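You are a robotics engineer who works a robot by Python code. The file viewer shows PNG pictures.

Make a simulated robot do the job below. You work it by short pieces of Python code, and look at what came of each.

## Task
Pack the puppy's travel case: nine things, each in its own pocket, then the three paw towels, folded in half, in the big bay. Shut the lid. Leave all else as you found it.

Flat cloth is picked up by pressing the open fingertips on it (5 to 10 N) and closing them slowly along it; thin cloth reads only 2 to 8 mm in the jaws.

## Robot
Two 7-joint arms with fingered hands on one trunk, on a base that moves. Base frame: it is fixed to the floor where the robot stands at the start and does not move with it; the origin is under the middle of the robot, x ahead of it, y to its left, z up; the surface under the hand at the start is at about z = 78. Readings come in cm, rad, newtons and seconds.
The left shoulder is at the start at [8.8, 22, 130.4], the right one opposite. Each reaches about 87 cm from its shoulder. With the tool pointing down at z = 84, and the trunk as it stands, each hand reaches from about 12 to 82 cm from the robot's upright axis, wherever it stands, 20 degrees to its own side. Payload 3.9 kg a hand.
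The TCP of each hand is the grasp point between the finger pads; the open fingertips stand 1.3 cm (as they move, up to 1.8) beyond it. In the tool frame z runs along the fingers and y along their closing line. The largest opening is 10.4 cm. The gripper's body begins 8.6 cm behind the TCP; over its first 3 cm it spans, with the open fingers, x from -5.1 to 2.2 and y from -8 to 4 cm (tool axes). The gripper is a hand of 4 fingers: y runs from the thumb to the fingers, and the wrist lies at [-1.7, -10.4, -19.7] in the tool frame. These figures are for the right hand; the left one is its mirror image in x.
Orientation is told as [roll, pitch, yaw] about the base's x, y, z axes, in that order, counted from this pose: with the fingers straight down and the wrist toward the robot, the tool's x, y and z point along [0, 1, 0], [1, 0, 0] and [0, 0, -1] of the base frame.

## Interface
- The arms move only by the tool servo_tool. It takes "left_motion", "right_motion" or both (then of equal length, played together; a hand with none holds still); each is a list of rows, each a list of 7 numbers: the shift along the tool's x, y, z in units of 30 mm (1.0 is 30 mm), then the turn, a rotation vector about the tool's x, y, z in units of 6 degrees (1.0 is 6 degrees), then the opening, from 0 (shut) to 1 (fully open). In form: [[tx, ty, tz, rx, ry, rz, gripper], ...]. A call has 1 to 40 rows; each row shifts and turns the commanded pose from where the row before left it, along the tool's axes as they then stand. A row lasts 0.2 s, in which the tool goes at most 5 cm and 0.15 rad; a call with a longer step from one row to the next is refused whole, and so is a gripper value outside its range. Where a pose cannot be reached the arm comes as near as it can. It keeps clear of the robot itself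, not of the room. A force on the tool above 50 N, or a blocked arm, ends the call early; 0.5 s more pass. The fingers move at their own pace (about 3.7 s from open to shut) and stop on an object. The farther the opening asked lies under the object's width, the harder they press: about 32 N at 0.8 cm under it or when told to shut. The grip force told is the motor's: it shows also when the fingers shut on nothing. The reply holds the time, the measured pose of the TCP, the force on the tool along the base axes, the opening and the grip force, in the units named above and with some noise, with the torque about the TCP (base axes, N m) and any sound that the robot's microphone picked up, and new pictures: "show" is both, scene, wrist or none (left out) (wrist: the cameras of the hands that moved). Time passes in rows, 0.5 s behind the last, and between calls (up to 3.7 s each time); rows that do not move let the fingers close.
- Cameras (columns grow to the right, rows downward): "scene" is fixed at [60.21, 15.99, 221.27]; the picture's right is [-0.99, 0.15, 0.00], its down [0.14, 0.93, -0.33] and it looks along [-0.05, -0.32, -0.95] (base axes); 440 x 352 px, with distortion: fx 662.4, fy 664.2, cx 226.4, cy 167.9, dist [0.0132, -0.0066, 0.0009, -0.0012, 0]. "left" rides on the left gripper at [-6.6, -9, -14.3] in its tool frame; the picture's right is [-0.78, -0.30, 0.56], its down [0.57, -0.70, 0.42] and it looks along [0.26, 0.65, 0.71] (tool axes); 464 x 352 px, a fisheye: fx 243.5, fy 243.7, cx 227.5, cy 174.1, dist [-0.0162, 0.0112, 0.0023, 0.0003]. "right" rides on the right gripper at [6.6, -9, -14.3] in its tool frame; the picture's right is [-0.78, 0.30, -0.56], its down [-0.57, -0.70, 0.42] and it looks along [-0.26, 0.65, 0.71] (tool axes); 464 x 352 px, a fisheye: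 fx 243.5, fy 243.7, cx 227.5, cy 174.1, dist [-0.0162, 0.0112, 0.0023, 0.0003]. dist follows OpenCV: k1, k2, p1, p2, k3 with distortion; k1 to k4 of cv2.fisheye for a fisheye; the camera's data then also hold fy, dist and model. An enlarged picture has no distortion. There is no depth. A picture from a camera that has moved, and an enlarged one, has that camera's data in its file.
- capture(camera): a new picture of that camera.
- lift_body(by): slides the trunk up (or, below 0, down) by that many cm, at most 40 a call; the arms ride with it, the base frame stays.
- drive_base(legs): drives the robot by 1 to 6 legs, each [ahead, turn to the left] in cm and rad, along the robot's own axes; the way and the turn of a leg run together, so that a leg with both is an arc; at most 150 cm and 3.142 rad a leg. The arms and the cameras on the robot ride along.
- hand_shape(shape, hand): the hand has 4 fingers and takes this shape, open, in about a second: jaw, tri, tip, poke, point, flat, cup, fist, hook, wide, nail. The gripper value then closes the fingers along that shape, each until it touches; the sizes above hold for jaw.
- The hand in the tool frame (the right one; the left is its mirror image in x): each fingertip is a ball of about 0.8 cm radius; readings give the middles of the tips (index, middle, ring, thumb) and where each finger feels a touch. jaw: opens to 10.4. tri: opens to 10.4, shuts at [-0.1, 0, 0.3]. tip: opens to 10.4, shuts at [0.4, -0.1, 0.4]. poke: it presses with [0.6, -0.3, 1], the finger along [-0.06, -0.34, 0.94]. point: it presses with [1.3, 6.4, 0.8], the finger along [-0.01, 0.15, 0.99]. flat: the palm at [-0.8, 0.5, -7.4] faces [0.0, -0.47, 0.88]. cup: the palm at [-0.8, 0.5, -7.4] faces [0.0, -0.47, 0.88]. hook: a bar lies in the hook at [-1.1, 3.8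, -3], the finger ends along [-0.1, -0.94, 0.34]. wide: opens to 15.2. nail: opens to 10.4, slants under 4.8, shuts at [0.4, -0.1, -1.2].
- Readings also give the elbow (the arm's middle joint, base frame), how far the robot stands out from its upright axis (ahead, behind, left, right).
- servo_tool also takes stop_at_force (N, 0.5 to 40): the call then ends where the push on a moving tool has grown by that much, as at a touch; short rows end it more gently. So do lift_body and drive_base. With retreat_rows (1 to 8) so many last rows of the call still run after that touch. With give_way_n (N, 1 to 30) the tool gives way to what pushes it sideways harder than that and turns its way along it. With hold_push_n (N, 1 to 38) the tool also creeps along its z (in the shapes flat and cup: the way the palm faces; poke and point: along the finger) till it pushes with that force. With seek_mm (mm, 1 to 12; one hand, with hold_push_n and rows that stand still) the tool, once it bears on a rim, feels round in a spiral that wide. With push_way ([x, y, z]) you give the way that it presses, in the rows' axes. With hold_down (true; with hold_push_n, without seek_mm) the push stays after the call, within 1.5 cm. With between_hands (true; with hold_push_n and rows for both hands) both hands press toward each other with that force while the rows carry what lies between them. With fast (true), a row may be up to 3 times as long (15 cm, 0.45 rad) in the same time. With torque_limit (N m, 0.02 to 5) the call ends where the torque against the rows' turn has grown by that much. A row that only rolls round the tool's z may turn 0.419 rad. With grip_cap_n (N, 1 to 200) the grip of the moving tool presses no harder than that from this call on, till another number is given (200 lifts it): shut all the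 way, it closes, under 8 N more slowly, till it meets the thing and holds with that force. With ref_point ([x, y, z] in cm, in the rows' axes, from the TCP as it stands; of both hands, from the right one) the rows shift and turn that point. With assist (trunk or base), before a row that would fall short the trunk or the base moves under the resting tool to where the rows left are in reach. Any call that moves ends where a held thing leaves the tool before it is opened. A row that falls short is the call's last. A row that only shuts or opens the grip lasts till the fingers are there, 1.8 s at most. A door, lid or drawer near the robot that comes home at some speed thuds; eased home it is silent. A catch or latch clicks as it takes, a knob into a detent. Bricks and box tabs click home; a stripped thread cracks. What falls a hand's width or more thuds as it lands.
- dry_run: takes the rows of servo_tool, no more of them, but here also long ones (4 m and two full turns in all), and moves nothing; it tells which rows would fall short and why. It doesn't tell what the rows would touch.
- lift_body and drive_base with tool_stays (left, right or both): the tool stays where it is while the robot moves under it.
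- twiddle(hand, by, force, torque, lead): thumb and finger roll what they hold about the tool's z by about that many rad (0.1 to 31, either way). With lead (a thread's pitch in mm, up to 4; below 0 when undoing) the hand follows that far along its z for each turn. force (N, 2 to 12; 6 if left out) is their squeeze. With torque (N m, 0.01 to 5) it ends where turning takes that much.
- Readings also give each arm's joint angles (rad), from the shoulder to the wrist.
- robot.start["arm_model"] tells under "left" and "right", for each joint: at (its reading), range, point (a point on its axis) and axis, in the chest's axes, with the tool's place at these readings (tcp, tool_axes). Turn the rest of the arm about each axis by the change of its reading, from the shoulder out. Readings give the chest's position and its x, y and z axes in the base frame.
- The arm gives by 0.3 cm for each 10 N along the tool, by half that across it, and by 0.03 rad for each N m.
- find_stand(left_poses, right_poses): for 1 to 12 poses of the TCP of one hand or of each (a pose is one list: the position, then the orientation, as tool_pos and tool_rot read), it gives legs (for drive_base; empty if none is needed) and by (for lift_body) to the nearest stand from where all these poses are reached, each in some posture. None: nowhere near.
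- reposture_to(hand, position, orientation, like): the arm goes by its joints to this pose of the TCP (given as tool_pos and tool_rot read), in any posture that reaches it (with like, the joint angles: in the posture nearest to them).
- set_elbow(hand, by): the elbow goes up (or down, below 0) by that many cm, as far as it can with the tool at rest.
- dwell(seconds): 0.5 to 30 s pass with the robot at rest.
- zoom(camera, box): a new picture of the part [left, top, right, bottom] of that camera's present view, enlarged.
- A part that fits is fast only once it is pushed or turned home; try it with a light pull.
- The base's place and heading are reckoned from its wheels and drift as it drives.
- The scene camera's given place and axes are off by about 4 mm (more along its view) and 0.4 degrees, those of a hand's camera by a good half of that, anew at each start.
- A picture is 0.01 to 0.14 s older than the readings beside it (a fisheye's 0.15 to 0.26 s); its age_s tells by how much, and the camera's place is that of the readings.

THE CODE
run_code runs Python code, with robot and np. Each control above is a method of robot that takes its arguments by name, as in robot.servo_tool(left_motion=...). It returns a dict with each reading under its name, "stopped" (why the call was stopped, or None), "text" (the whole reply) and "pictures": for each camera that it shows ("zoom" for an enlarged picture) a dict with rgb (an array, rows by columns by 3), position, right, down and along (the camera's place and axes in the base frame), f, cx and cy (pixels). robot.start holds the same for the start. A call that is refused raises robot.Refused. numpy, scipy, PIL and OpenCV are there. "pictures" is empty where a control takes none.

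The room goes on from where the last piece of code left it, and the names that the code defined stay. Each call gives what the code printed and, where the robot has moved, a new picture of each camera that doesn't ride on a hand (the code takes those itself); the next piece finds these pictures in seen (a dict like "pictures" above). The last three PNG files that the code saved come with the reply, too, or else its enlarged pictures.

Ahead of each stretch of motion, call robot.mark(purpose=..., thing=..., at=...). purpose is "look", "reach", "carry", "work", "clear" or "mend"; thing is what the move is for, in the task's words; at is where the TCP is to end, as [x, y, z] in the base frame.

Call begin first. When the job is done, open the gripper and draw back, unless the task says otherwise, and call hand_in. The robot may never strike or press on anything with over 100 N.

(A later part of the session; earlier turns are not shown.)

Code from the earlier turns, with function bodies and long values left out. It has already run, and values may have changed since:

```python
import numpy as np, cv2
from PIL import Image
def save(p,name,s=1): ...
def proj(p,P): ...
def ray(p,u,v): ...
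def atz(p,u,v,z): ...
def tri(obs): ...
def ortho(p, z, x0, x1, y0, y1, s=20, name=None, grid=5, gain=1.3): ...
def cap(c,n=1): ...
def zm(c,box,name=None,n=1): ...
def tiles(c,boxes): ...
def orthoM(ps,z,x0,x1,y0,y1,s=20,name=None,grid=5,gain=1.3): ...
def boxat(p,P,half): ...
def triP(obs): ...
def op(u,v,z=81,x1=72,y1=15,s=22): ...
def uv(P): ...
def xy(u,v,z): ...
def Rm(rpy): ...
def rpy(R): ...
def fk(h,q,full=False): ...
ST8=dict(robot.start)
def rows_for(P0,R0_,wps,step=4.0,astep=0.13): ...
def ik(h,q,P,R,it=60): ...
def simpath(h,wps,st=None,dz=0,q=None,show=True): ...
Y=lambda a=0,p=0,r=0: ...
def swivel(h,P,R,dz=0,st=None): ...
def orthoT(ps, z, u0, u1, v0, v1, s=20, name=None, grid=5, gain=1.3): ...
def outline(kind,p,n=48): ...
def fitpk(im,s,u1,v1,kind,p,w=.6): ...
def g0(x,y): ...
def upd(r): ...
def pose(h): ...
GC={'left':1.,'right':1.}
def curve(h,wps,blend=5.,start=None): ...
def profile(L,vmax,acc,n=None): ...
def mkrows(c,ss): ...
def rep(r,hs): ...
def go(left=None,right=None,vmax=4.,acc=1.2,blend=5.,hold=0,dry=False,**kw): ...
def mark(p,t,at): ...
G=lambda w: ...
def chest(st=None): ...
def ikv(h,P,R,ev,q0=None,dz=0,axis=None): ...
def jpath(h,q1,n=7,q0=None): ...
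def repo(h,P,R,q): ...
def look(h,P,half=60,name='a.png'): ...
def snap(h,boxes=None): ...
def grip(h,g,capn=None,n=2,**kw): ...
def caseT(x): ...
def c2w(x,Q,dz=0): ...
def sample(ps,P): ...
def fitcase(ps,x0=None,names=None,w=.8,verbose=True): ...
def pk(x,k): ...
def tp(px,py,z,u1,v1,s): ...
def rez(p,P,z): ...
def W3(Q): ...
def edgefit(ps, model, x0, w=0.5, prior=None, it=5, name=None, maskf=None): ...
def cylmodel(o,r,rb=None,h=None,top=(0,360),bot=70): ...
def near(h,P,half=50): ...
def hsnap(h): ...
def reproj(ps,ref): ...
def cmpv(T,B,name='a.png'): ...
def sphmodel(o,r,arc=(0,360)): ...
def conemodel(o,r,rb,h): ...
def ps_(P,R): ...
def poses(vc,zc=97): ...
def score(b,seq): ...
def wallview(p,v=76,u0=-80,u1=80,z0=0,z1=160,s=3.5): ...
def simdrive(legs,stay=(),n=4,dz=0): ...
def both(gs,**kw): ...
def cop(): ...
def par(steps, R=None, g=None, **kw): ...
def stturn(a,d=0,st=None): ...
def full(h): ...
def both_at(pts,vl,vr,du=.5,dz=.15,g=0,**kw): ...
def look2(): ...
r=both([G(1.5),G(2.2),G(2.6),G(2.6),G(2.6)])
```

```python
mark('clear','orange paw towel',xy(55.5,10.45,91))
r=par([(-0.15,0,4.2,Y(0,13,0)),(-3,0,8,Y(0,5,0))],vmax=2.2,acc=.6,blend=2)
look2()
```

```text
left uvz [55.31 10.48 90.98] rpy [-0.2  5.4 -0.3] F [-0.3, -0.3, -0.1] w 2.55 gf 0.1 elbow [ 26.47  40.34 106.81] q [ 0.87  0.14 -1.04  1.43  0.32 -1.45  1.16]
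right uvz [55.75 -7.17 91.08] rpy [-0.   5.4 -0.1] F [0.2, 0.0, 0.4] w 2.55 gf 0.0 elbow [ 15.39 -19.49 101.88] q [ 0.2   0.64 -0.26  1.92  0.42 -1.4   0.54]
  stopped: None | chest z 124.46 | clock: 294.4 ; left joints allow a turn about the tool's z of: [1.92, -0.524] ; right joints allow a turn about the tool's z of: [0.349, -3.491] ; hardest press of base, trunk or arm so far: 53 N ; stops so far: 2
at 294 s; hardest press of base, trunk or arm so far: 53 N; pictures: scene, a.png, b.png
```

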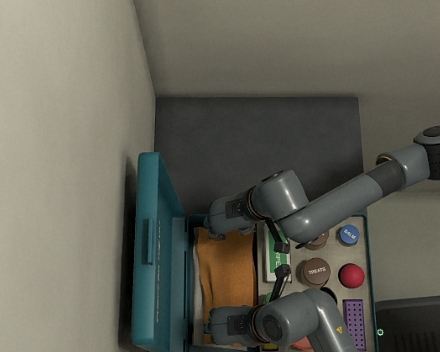

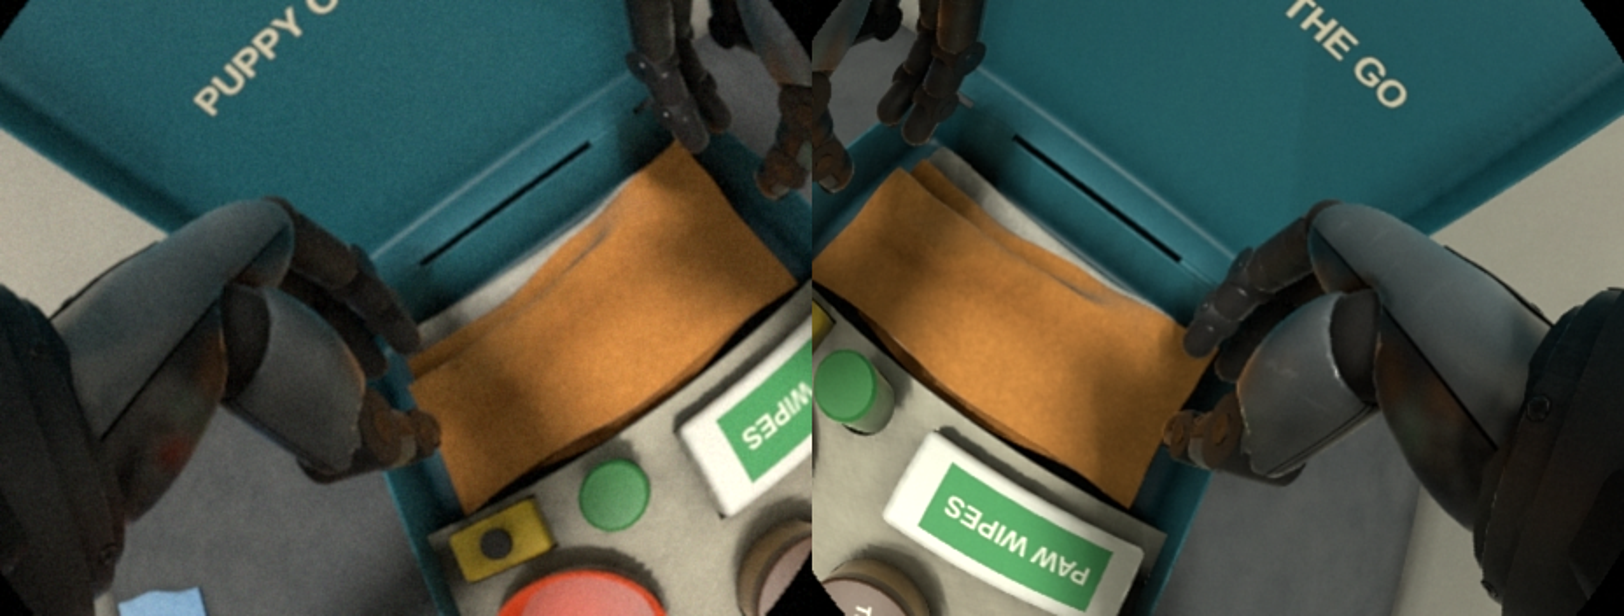

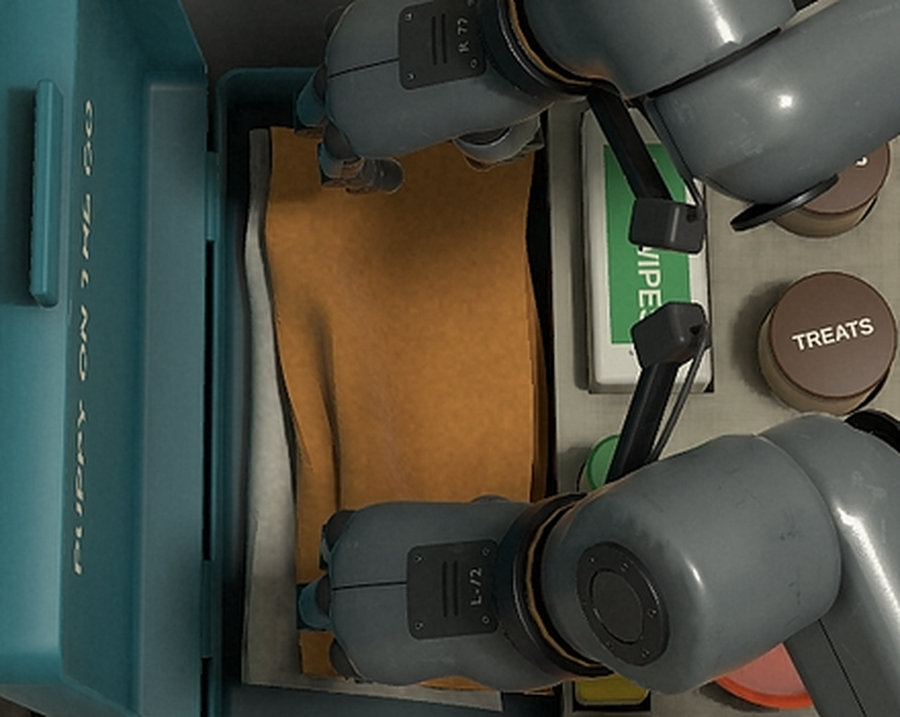

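```python
FL5=hsnap('left');FR5=hsnap('right')
a=orthoT(FL5,80.6,47,67,-15,19,26,gain=1.8);b=orthoT(FR5,80.6,47,67,-15,19,26,gain=1.8);Image.fromarray(np.vstack([a,b])).save('a.png')
b=near('right',xy(60,13,81),32)[1];Image.fromarray(np.clip(cv2.resize(b['rgb'],(800,800),interpolation=cv2.INTER_CUBIC)*2.,0,255).astype(np.uint8)).save('b.png')
zm('scene',[180,270,270,352],'c.png')
```

```text
at 294 s; hardest press of base, trunk or arm so far: 53 N; pictures: a.png, b.png, c.png
```

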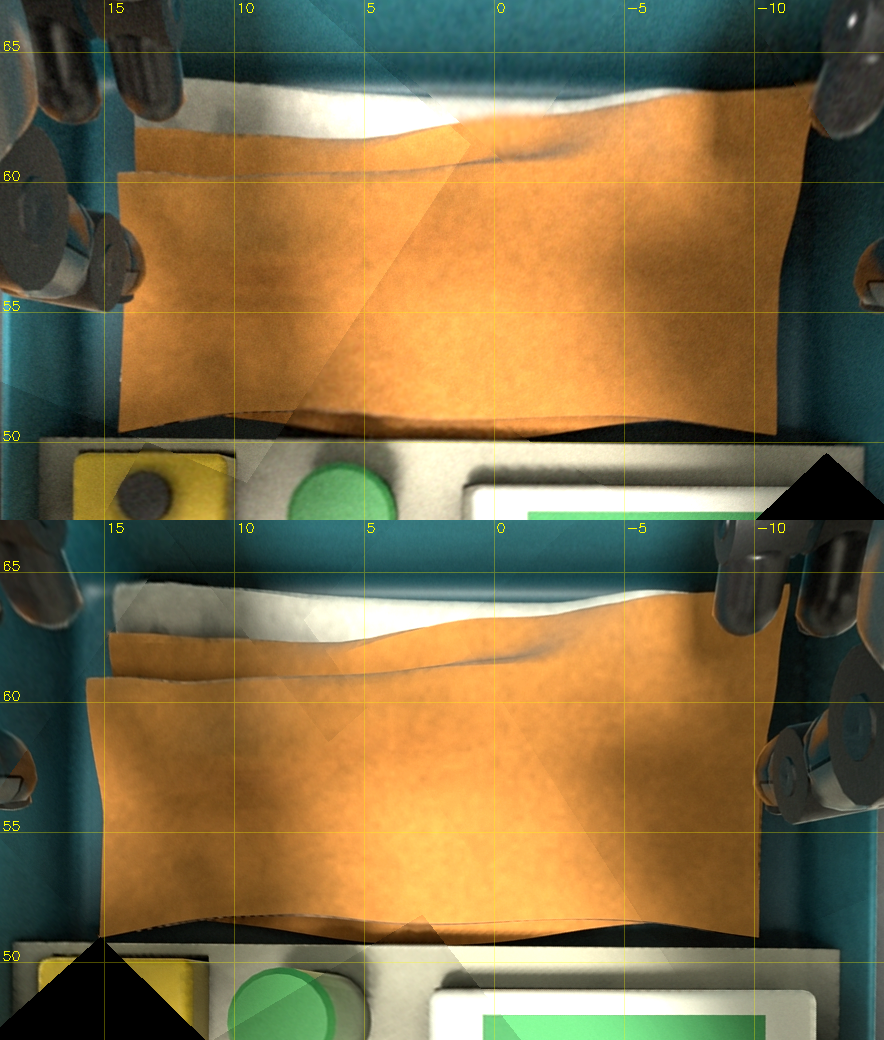

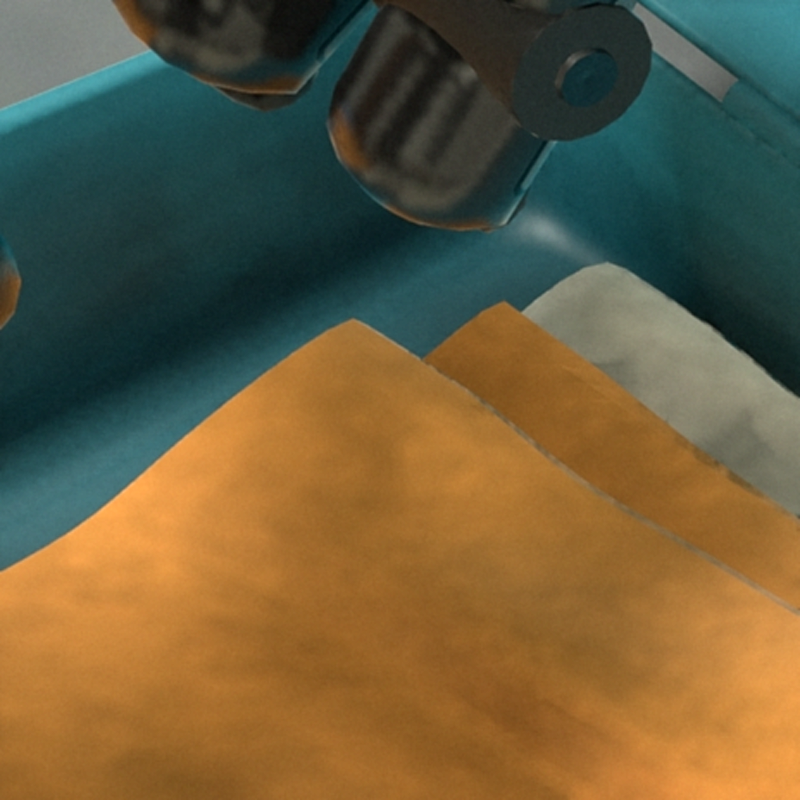

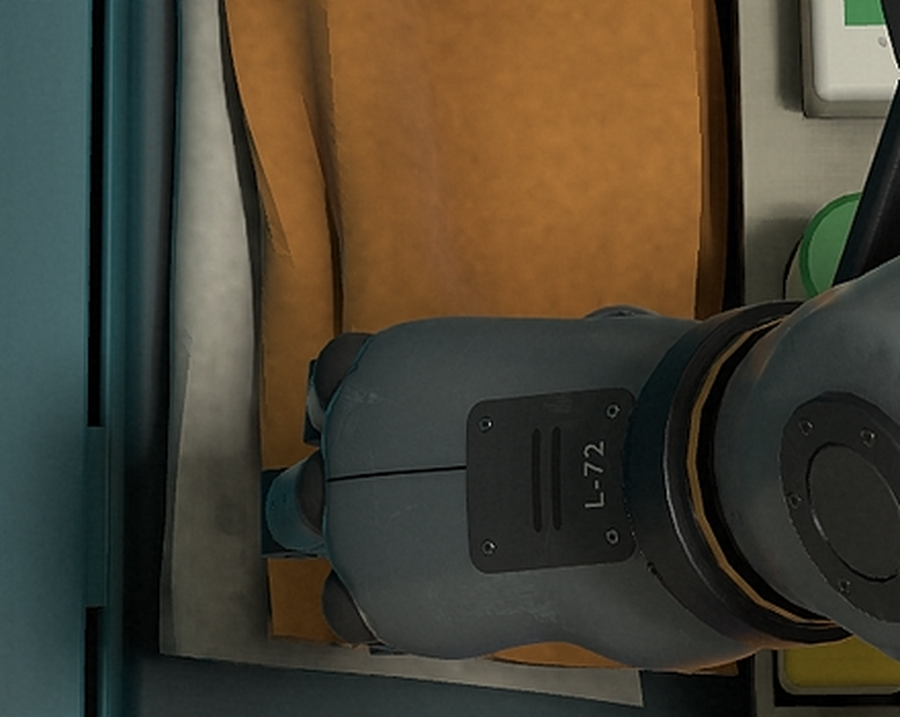

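```python
TIP=np.array([-1.3,6.4,.8]);Rp=Y(0,10,0)
def tcp_for(tip,R,off=TIP):return np.array(tip)-R@off
mark('mend','orange paw towel',tcp_for(xy(60.8,9.3,80.1),Rp))
r=upd(robot.hand_shape(shape='point',hand='left'));GC['left']=1.;print(ST8['left_fingertips'],ST8['left_gripper_width'])
r=go(left=[(tcp_for(xy(60.9,9.3,84.0),Rp),Rp,1.)],vmax=2,acc=.7)
print(ST8['left_fingertips'])
b=near('right',xy(59,10,84),55)[1];Image.fromarray(np.clip(cv2.resize(b['rgb'],(800,800),interpolation=cv2.INTER_CUBIC)*2.,0,255).astype(np.uint8)).save('c.png')
look2()
```

```text
[[-1.3, 6.44, -0.17], [1.07, -0.83, -5.1], [2.95, -0.97, -5.79], [-2.11, 3.17, -2.72]] 0.0
left uvz [54.8  10.58 85.82] rpy [ 0.3  9.7 -0.2] F [-0.3, 0.1, 0.3] w 9.6 gf 0.1 elbow [ 25.8   39.27 106.  ] q [ 0.84  0.1  -1.06  1.3   0.35 -1.38  1.14]
  stopped: None | chest z 124.46 | clock: 297.4 ; left joints allow a turn about the tool's z of: [1.745, -0.524] ; hardest press of base, trunk or arm so far: 53 N ; stops so far: 2
[[-1.26, 6.16, 0.04], [1.16, -0.73, -5.57], [3.06, -0.96, -6.12], [-1.79, 2.96, -2.6]]
at 297 s; hardest press of base, trunk or arm so far: 53 N; pictures: scene, c.png, a.png, b.png
```

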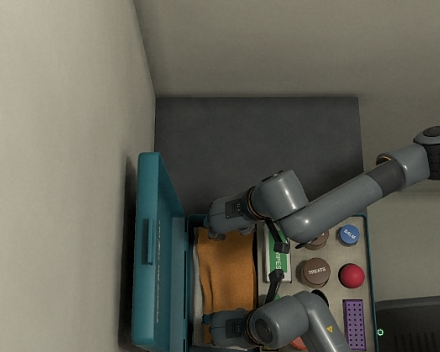

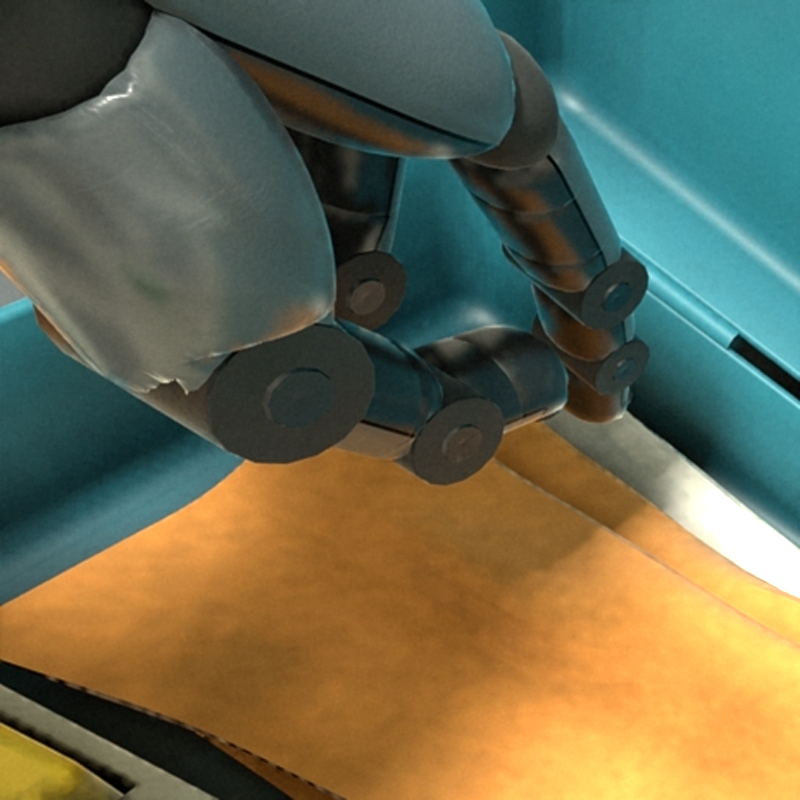

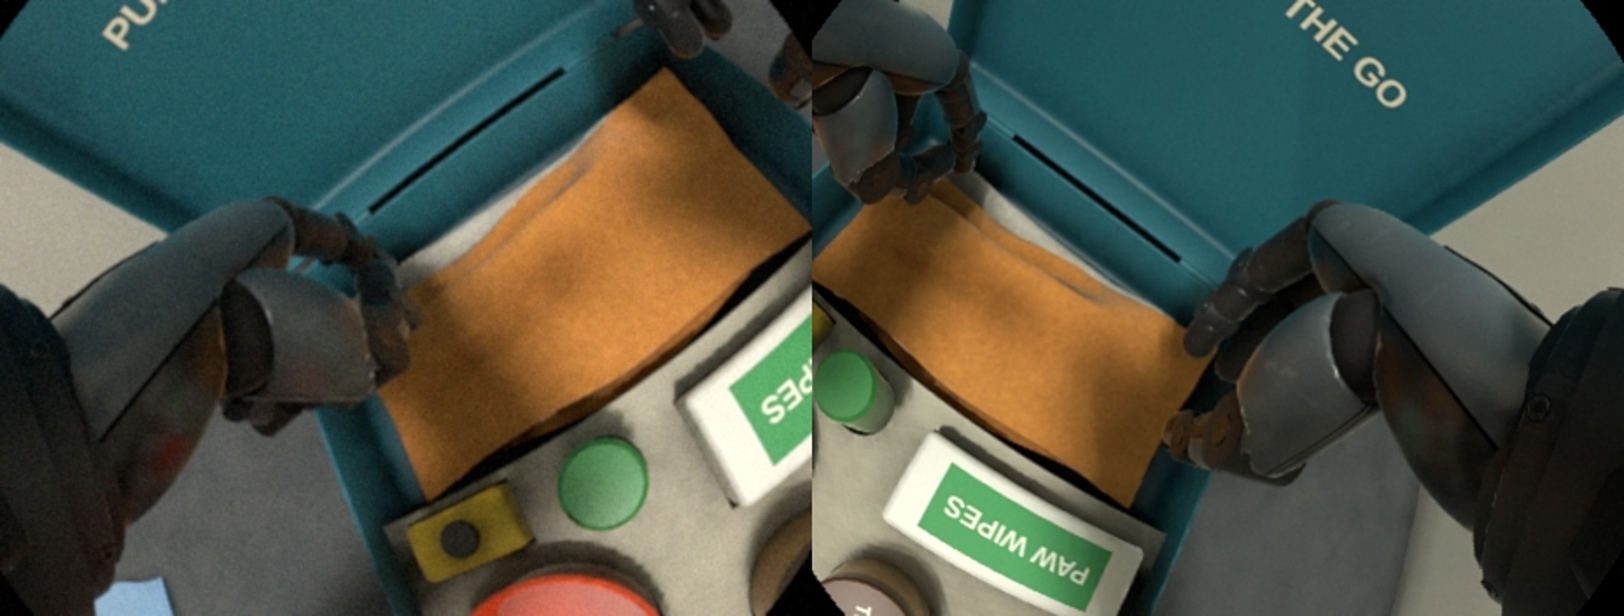

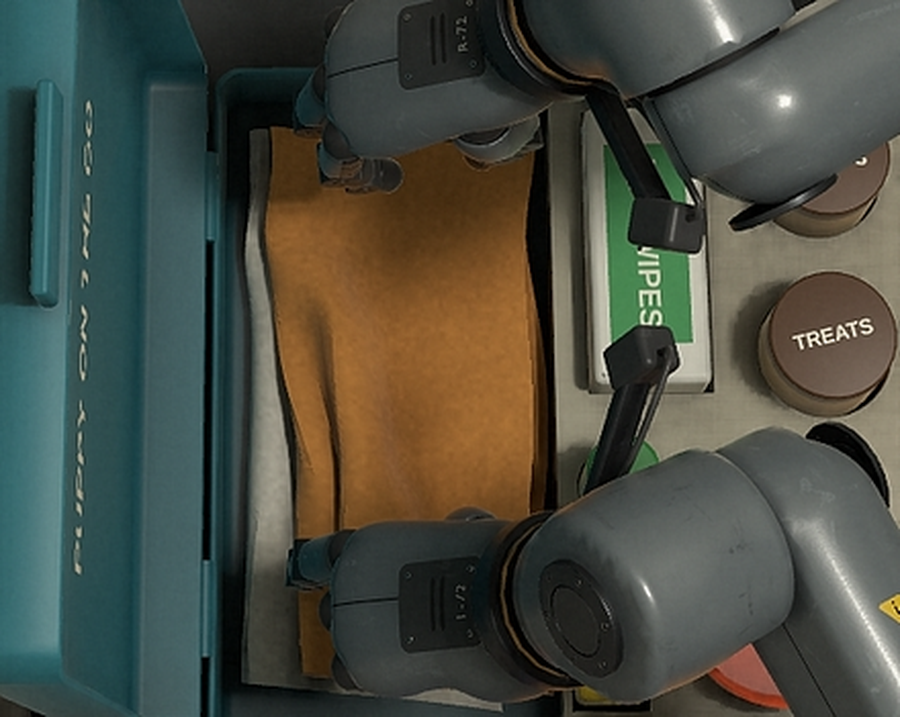

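```python
P=pose('left')[0]
r=go(left=[(P+xy(0.05,0,-4.1),Rp,1.)],vmax=.6,acc=.4,stop_at_force=1.5)
print([l for l in r['text'].split('\n') if 'touch' in l],ST8['left_fingertips'])
b=near('right',xy(60,9,81),40)[1];Image.fromarray(np.clip(cv2.resize(b['rgb'],(800,800),interpolation=cv2.INTER_CUBIC)*2.,0,255).astype(np.uint8)).save('c.png')
zm('scene',[180,270,270,352],'b.png')
```

```text
left uvz [54.85 10.6  81.9 ] rpy [-0.3 10.   0.2] F [-0.2, 0.1, 1.6] w 0.0 gf 0.1 elbow [ 24.99  38.61 105.19] q [ 0.81  0.07 -1.09  1.2   0.32 -1.28  1.16]
  stopped: stopped in row 8 (left hand): the force on the tool changed by as much as was asked; the commanded pose now lies on the row's line, as far along as the tool got | chest z 124.46 | clock: 300.0 ; left joints allow a turn about the tool's z of: [1.571, -0.698] ; hardest press of base, trunk or arm so far: 53 N ; stops so far: 2 ; stopped in row 8 (left hand): the force on the tool changed by as much as was asked; the commanded pose now lies on the row's line, as far along as the tool got
[] [[-1.31, 6.25, 0.0], [1.16, -0.73, -5.57], [3.06, -0.96, -6.12], [-1.79, 2.96, -2.6]]
at 300 s; hardest press of base, trunk or arm so far: 53 N; pictures: scene, c.png, b.png
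```

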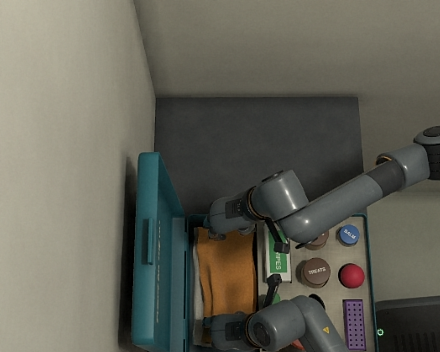

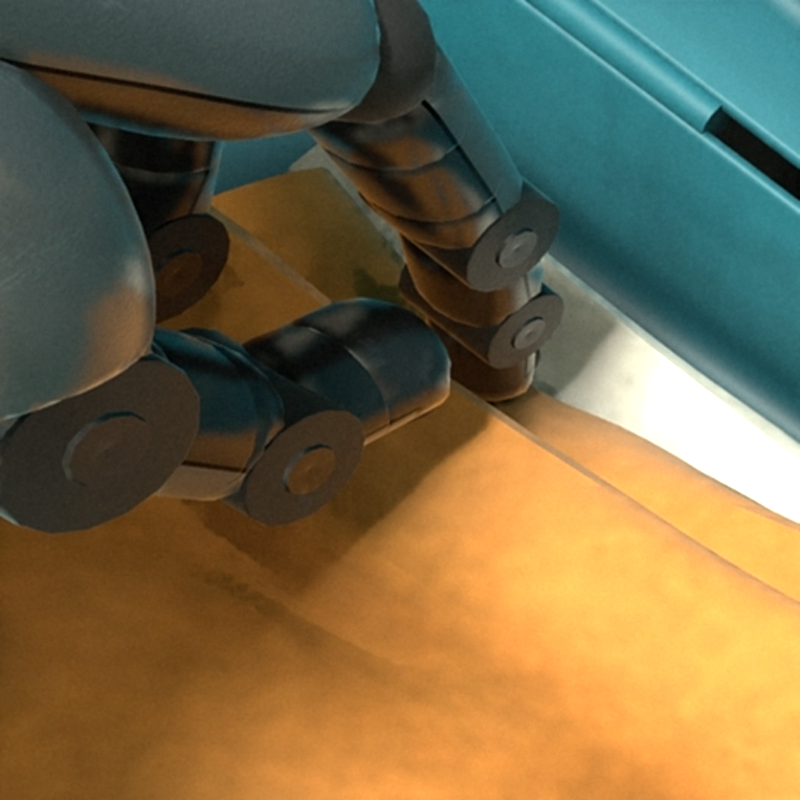

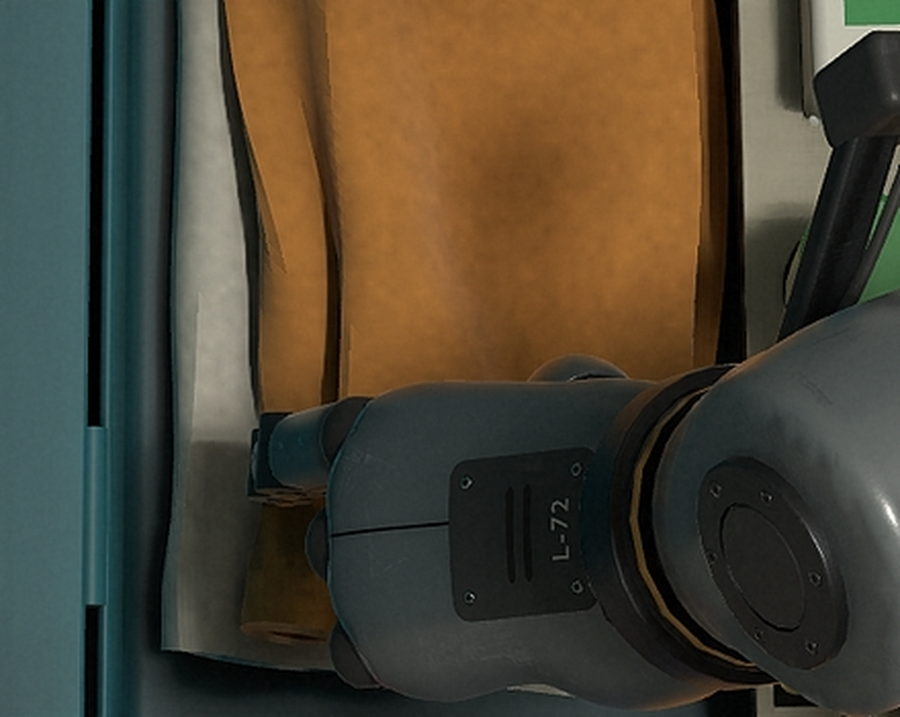

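```python
P=pose('left')[0]
r=go(left=[(P+xy(1.8,0,0.03),Rp,1.)],vmax=.4,acc=.3,stop_at_force=6)
b=near('right',xy(60,9,81),40)[1];Image.fromarray(np.clip(cv2.resize(b['rgb'],(800,800),interpolation=cv2.INTER_CUBIC)*2.,0,255).astype(np.uint8)).save('c.png')
look2()
```

```text
left uvz [56.65 10.61 81.9 ] rpy [ 0.2 10.   0.3] F [-0.5, -0.1, 0.2] w 0.0 gf 0.1 elbow [ 25.75  37.4  106.21] q [ 0.86  0.04 -1.08  1.1   0.35 -1.25  1.13]
  stopped: None | chest z 124.46 | clock: 301.5 ; left joints allow a turn about the tool's z of: [1.396, -0.524] ; hardest press of base, trunk or arm so far: 53 N ; stops so far: 2
at 302 s; hardest press of base, trunk or arm so far: 53 N; pictures: scene, c.png, a.png, b.png
```

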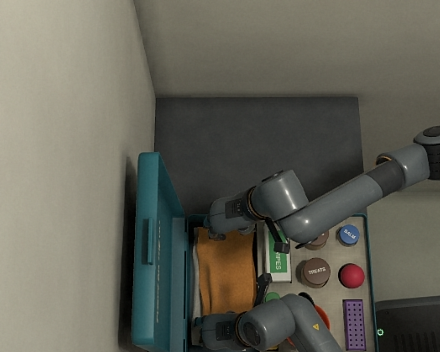

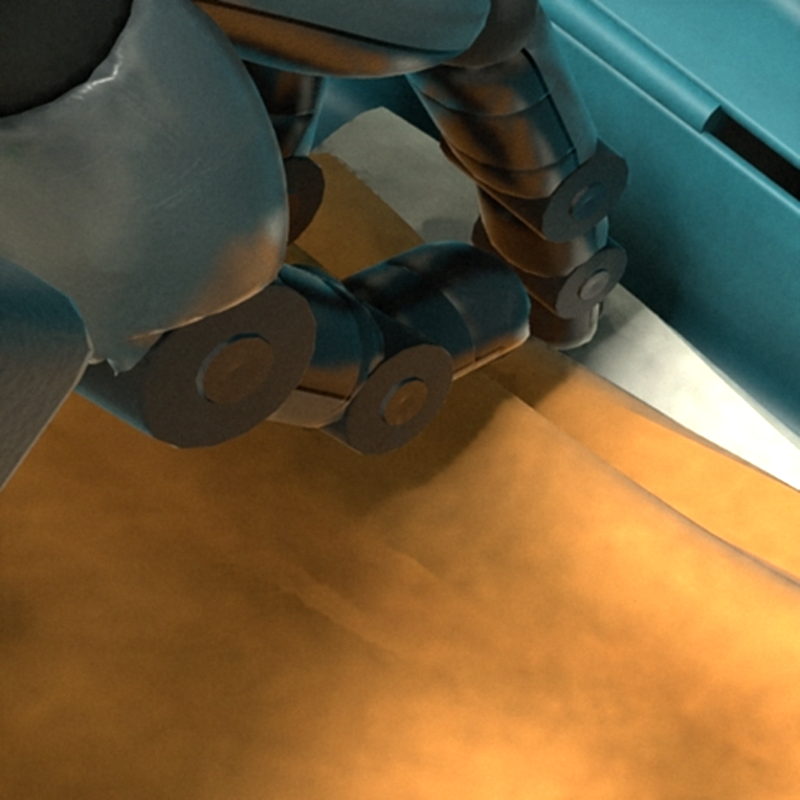

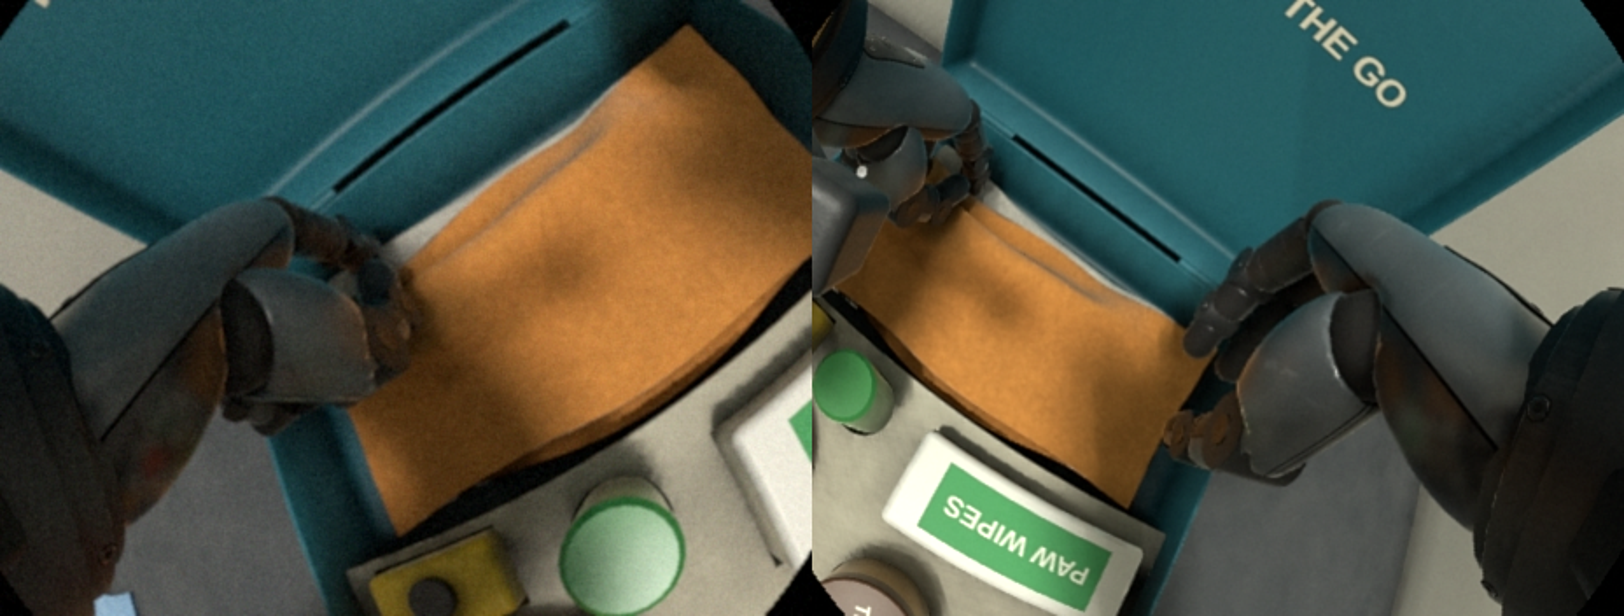

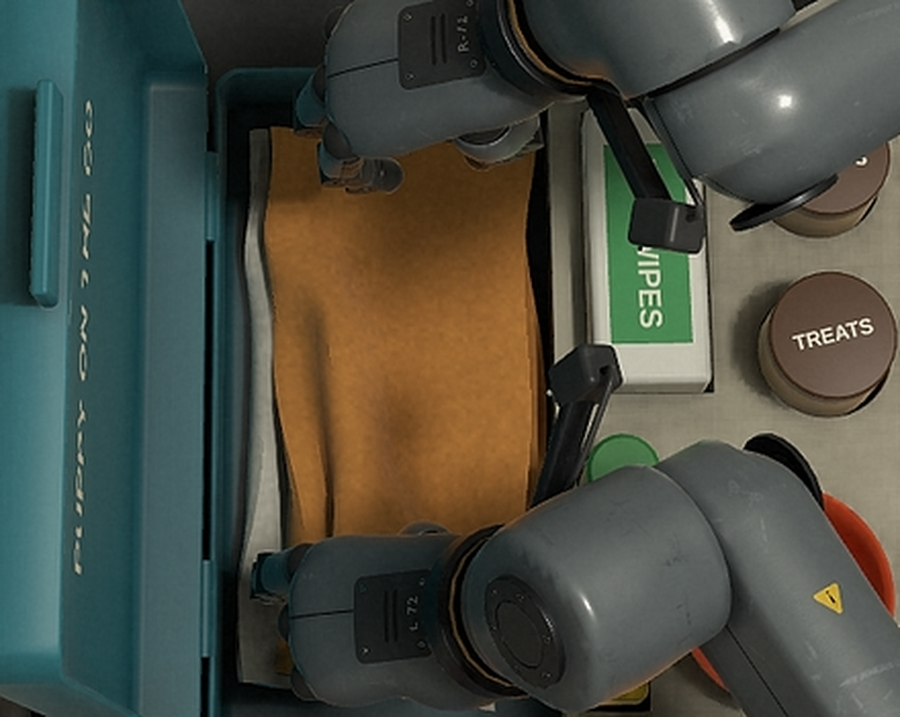

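```python
mark('clear','orange paw towel',xy(47,10.5,94))
P=pose('left')[0]
r=go(left=[(P+xy(-.3,0,4),Rp,1.),(xy(54,10.6,91),Y(0,4),1.),(xy(46,11.5,94),Y(0),1.)],right=[(xy(46,-6.5,94),Y(0),G(6.2))],vmax=3,acc=.7,blend=3)
look2()
real=dict(ST8)
for a in(8,12,16):
    st=stturn(np.radians(a));ST8.update(st);print('turn',a)
    try:
        q=simpath('right',[(xy(41,51.7,92),Y()),(xy(41,51.7,80),Y()),(xy(42,51.7,96),Y()),(xy(46,-7,96.5),Y()),(xy(58.7,-7,84),Y(0,15))])
        simpath('left',[(xy(41.5,68.5,92),Y(0,0,3))])
        q,e=ikv('left',xy(41.5,68.5,90),Y(0,0,3),59,q0=[-.2,.7,.2,2.0,0.7,-1.2,0]);print(np.round(q,2),e);jpath('left',q,5)
        simpath('left',[(xy(41.5,68.5,80),Y(0,0,3)),(xy(42,68.5,96),Y(0,0,3)),(xy(46,10.5,96.5),Y()),(xy(58.3,10.5,84),Y(0,15))],q=q)
    finally: ST8.update(real)
```

```text
left uvz [45.98 11.58 94.  ] rpy [ 0.2  0.  -0.2] F [-0.3, -0.3, -0.2] w 0.0 gf 0.0 elbow [ 23.91  44.7  104.4 ] q [ 0.74  0.28 -1.15  1.88  0.17 -1.67  1.32]
right uvz [46.01 -6.59 93.99] rpy [-0.1  0.2 -0.1] F [0.0, 0.0, 0.8] w 6.0 gf 0.1 elbow [  5.72 -21.2  101.1 ] q [-0.13  0.66 -0.19  2.34  0.29 -1.43  0.6 ]
  stopped: None | chest z 124.38 | clock: 303.9 ; left joints allow a turn about the tool's z of: [4.363, -0.524] ; right joints allow a turn about the tool's z of: [0.349, -4.189] ; hardest press of base, trunk or arm so far: 53 N ; stops so far: 2
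turn 8
[41. 52. 92.] elbow uvz [ 22.07  16.79 106.5 ] v range -17.7 16.8 wrist [ 30.56  50.02 111.66] err 0.000 [ 0.81 -0.4  -0.99  1.04 -0.15 -1.63  1.45]
[41. 52. 80.] elbow uvz [ 21.86  17.07 106.65] v range 16.5 17.1 wrist [30.56 50.02 99.66] err 0.000 [ 0.84 -0.4  -1.27  0.72  0.03 -1.34  1.68]
[42. 52. 96.] elbow uvz [ 25.61  16.41 108.91] v range 15.9 16.7 wrist [ 31.56  50.02 115.66] err 0.000 [ 0.97 -0.32 -1.04  1.13  0.05 -1.71  1.5 ]
[46. -7. 96.] elbow uvz [  6.54 -26.47 107.99] v range -26.5 11.8 wrist [ 35.56  -8.68 116.16] err 0.000 [-0.39  0.93  0.04  2.47  0.46 -1.32  0.79]
[59. -7. 84.] elbow uvz [ 20.88 -21.09 105.77] v range -26.4 -21.1 wrist [ 53.7   -8.68 105.69] err 0.000 [ 0.21  0.86 -0.35  1.7   0.65 -1.27  0.63]
[42. 68. 92.] elbow uvz [ -2.78  70.06 121.36] v range 52.0 70.1 wrist [ 31.05  69.15 111.71] err 0.000 [ 0.11  1.5  -0.5   1.98  0.99 -0.65  0.48]
[ 0.    0.64  0.08  1.9   0.68 -1.24 -0.08] 3.058400826917504e-14
tcp [46.36 18.45 94.02] elbow [ 19.95  48.25 104.42] wrist [ 35.79  18.63 113.68]
tcp [48.98 28.05 92.31] elbow [ 15.52  51.43 102.13] wrist [ 40.96  30.14 113.03]
tcp [49.45 40.2  90.33] elbow [ 10.3   54.36 100.73] wrist [ 41.93  43.61 111.07]
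tcp [46.99 54.08 89.1 ] elbow [  4.51  56.92 100.45] wrist [ 38.37  57.17 109.45]
tcp [41.5 68.5 90. ] elbow [ -1.49  59.   101.42] wrist [ 31.06  69.15 109.71]
[42. 68. 80.] elbow uvz [-1.73 56.7  99.82] v range 56.7 58.8 wrist [31.05 69.15 99.71] err 0.000 [-0.02  0.56 -0.01  1.69  0.61 -1.01 -0.17]
[42. 68. 96.] elbow uvz [8.0000e-02 6.0580e+01 1.0273e+02] v range 57.0 60.6 wrist [ 31.55  69.15 115.71] err 0.000 [ 0.07  0.7   0.13  1.97  0.73 -1.37 -0.03]
[46. 10. 96.] elbow uvz [ 16.62  37.04 101.07] v range 37.0 59.4 wrist [ 35.55  12.18 116.15] err 0.000 [ 0.58 -0.13 -1.    1.68 -0.12 -1.68  0.97]
[58. 10. 84.] elbow uvz [ 23.61  29.69 111.32] v range 29.7 36.8 wrist [ 53.3   12.18 105.69] err 0.000 [ 1.06 -0.36 -0.8   0.55  0.31 -1.16  0.83]
turn 12
[41. 52. 92.] elbow uvz [ 22.84  16.83 105.27] v range -16.6 16.8 wrist [ 30.56  50.02 111.66] err 0.000 [ 0.76 -0.34 -0.96  1.13 -0.19 -1.67  1.44]
[41. 52. 80.] elbow uvz [ 21.2   16.99 104.52] v range 16.4 17.0 wrist [30.56 50.02 99.66] err 0.000 [ 0.71 -0.37 -1.08  0.8  -0.19 -1.37  1.6 ]
[42. 52. 96.] elbow uvz [ 23.79  17.49 106.49] v range 16.5 17.5 wrist [ 31.56  50.02 115.66] err 0.000 [ 0.82 -0.34 -0.89  1.17 -0.17 -1.73  1.39]
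[46. -7. 96.] elbow uvz [  5.61 -19.71 101.9 ] v range -19.7 13.3 wrist [ 35.56  -8.68 116.16] err 0.000 [-0.41  0.6   0.15  2.49  0.36 -1.46  0.54]
[59. -7. 84.] elbow uvz [ 19.84 -16.61 101.58] v range -19.7 -16.6 wrist [ 53.7   -8.68 105.69] err 0.000 [ 0.09  0.65 -0.08  1.72  0.49 -1.39  0.46]
[42. 68. 92.] elbow uvz [ -3.47  69.83 118.52] v range 53.2 69.8 wrist [ 31.05  69.15 111.71] err 0.000 [ 0.27  1.38 -0.58  1.94  0.98 -0.75  0.42]
[ 0.1   0.62 -0.01  1.86  0.66 -1.24 -0.08] 3.2774156692059296e-13
tcp [46.21 21.9  94.02] elbow [ 17.78  49.79 104.42] wrist [ 35.65  21.35 113.68]
tcp [48.43 31.07 92.5 ] elbow [ 13.75  52.51 102.46] wrist [ 40.15  32.33 113.19]
tcp [48.7  42.35 90.78] elbow [  9.09  55.01 101.19] wrist [ 40.94  44.94 111.54]
tcp [46.46 55.11 89.59] elbow [  3.94  57.2  100.77] wrist [ 37.73  57.67 109.98]
tcp [41.5 68.5 90. ] elbow [ -1.46  59.   101.32] wrist [ 31.06  69.15 109.71]
[42. 68. 80.] elbow uvz [-1.74 56.76 99.76] v range 56.8 58.8 wrist [31.05 69.15 99.71] err 0.000 [ 0.07  0.54 -0.09  1.65  0.6  -1.01 -0.17]
[42. 68. 96.] elbow uvz [  0.13  60.52 102.65] v range 57.1 60.5 wrist [ 31.55  69.15 115.71] err 0.000 [ 0.17  0.67  0.03  1.92  0.71 -1.37 -0.04]
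[46. 10. 96.] elbow uvz [ 15.63  36.61 101.64] v range 36.6 59.2 wrist [ 35.56  12.18 116.15] err 0.000 [ 0.6  -0.19 -1.03  1.62 -0.11 -1.65  0.95]
[58. 10. 84.] elbow uvz [ 24.05  28.57 116.91] v range 28.6 36.4 wrist [ 53.24  12.22 105.7 ] err 0.002 [ 1.45 -0.4  -1.83  0.39  1.52 -0.9   0.95]
turn 16
[41. 52. 92.] elbow uvz [ 23.77  16.86 104.19] v range -15.2 16.9 wrist [ 30.56  50.02 111.66] err 0.000 [ 0.72 -0.27 -0.93  1.21 -0.21 -1.71  1.44]
[41. 52. 80.] elbow uvz [ 22.26  16.56 103.19] v range 16.2 16.7 wrist [30.56 50.02 99.66] err 0.000 [ 0.66 -0.28 -1.04  0.91 -0.21 -1.43  1.6 ]
[42. 52. 96.] elbow uvz [ 24.73  17.62 105.4 ] v range 16.3 17.6 wrist [ 31.56  50.02 115.66] err 0.000 [ 0.78 -0.27 -0.87  1.25 -0.19 -1.78  1.39]
[46. -7. 96.] elbow uvz [ 7.81 -3.9  95.67] v range -15.2 13.5 wrist [ 35.56  -8.68 116.16] err 0.000 [-0.23  0.04  0.33  2.49  0.11 -1.65  0.05]
[59. -7. 84.] elbow uvz [20.14 -5.06 97.06] v range -5.1 -4.1 wrist [ 53.7   -8.68 105.69] err 0.000 [ 0.14  0.23  0.33  1.71  0.15 -1.52  0.09]
[42. 68. 92.] elbow uvz [ -3.83  69.4  116.38] v range 54.2 69.4 wrist [ 31.05  69.15 111.71] err 0.000 [ 0.4   1.27 -0.65  1.89  0.97 -0.81  0.37]
[ 0.19  0.6  -0.1   1.81  0.65 -1.24 -0.08] 1.2990247104428866e-12
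tcp [45.81 25.34 94.02] elbow [ 15.5   51.18 104.42] wrist [ 35.32  24.05 113.68]
tcp [47.69 34.03 92.63] elbow [ 11.91  53.47 102.79] wrist [ 39.25  34.48 113.29]
tcp [47.85 44.44 91.11] elbow [  7.8   55.59 101.67] wrist [ 39.91  46.26 111.89]
tcp [45.86 56.14 89.98] elbow [  3.29  57.45 101.17] wrist [ 37.07  58.18 110.39]
tcp [41.5 68.5 90. ] elbow [ -1.47  59.   101.39] wrist [ 31.06  69.15 109.71]
[42. 68. 80.] elbow uvz [-1.76 56.82 99.86] v range 56.8 58.8 wrist [31.05 69.15 99.71] err 0.000 [ 0.15  0.52 -0.17  1.6   0.59 -1.   -0.17]
[42. 68. 96.] elbow uvz [  0.11  60.45 102.77] v range 57.1 60.4 wrist [ 31.55  69.15 115.71] err 0.000 [ 0.26  0.64 -0.06  1.87  0.7  -1.37 -0.04]
[46. 10. 96.] elbow uvz [ 14.72  36.24 102.3 ] v range 36.2 59.1 wrist [ 35.56  12.18 116.15] err 0.000 [ 0.62 -0.24 -1.06  1.56 -0.09 -1.61  0.94]
[58. 10. 84.] elbow uvz [ 23.1   30.46 116.48] v range 30.3 36.0 wrist [ 52.57  14.22 105.93] err 0.094 [ 1.41 -0.4  -1.68  0.44  1.29 -0.93  0.99]
at 304 s; hardest press of base, trunk or arm so far: 53 N; pictures: scene, a.png, b.png
```

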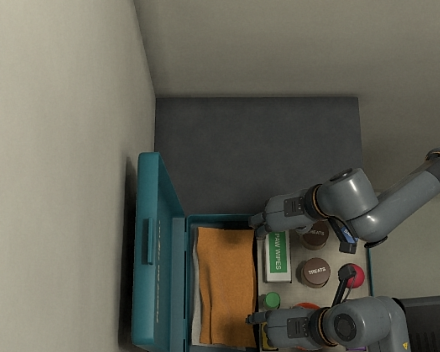

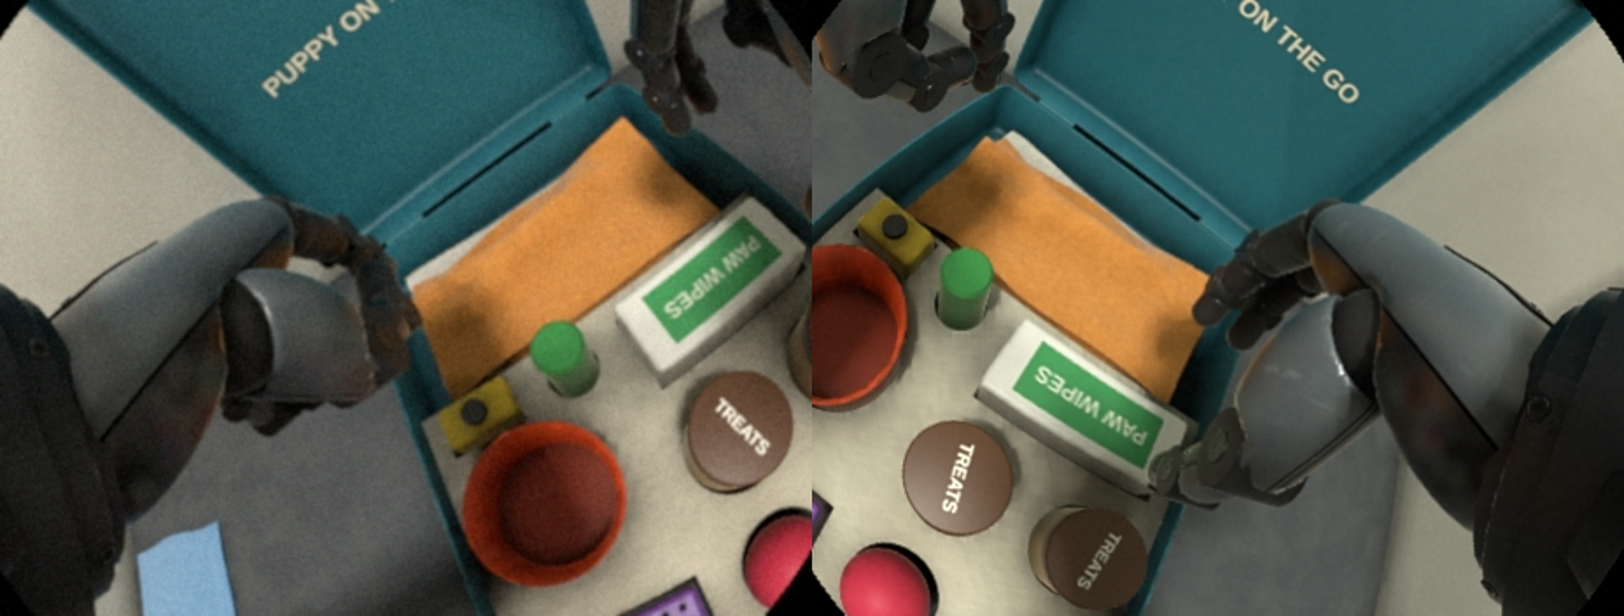

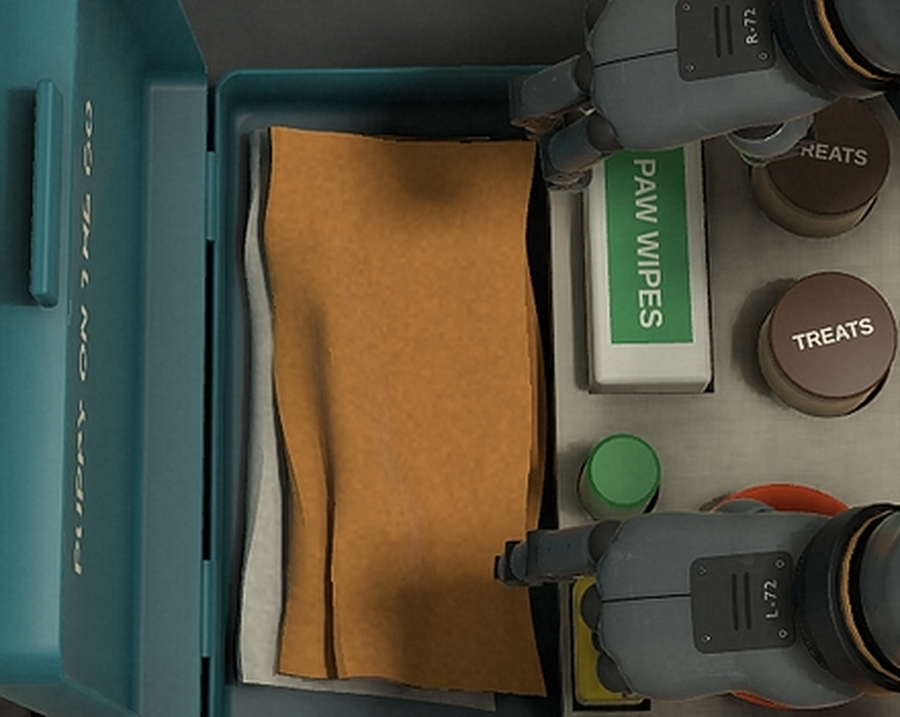

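```python
mark('reach','blue paw towel',xy(41.5,68.5,80))
r=upd(robot.hand_shape(shape='tri',hand='left'));GC['left']=1.
r=upd(robot.drive_base(legs=[[0,float(np.radians(18))]]));rep(r,['left','right']);print(ST8['robot x, y, heading'])
q,e=ikv('left',xy(41.5,66,91),Y(0,0,3),58,q0=[.2,.6,-.1,1.8,0.65,-1.2,0]);print(np.round(q,2),e);jpath('left',q,6)
if not r['stopped'] and e<.01:
    r=repo('left',xy(41.5,66,91),Y(0,0,3),q)
FL6=full('left')
orthoT(FL6,79.0,22,62,40,80,22,'a.png');save(FL6[0],'b.png',2)
```

```text
left uvz [45.42 27.3  93.99] rpy [ 0.2  0.1 18.1] F [-0.3, 0.0, 0.2] w 9.71 gf 0.1 elbow [ 14.16  51.87 104.39] q [ 0.74  0.28 -1.15  1.88  0.17 -1.67  1.32]
right uvz [51.21 10.15 94.01] rpy [-0.   0.2 18.2] F [-0.3, -0.1, 0.4] w 6.0 gf 0.1 elbow [ 17.67 -16.43 101.09] q [-0.13  0.66 -0.19  2.34  0.3  -1.43  0.6 ]
  stopped: None | chest z 124.38 | clock: 306.7 ; hardest press of base, trunk or arm so far: 53 N ; stops so far: 2
[-0.45, 18.46, 0.243]
[ 0.23  0.54 -0.16  1.85  0.59 -1.29 -0.04] 4.3486887411256886e-14
tcp [45.42 27.33 93.94] elbow [ 14.1   51.92 104.36] wrist [ 35.03  25.64 113.62]
tcp [46.71 33.35 93.34] elbow [ 11.48  53.36 103.07] wrist [ 37.78  33.1  113.8 ]
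tcp [47.17 40.42 92.57] elbow [  8.58  54.72 102.02] wrist [ 38.86  41.42 113.26]
tcp [46.57 48.38 91.75] elbow [  5.44  55.97 101.26] wrist [ 38.09  50.09 112.32]
tcp [44.72 57.   91.12] elbow [  2.08  57.07 100.83] wrist [ 35.44  58.65 111.35]
tcp [41.5 66.  91. ] elbow [ -1.43  58.   100.77] wrist [ 31.06  66.65 110.71]
left uvz [41.45 66.06 91.01] rpy [ 3. -0. -0.] F [-0.3, -0.2, 0.1] w 9.71 gf 0.1 elbow [ -1.52  58.2  100.91] q [ 0.23  0.56 -0.16  1.85  0.6  -1.28 -0.04]
  stopped: None | chest z 124.34 | clock: 309.4 ; hardest press of base, trunk or arm so far: 53 N ; stops so far: 2
at 311 s; hardest press of base, trunk or arm so far: 53 N; pictures: scene, a.png, b.png
```

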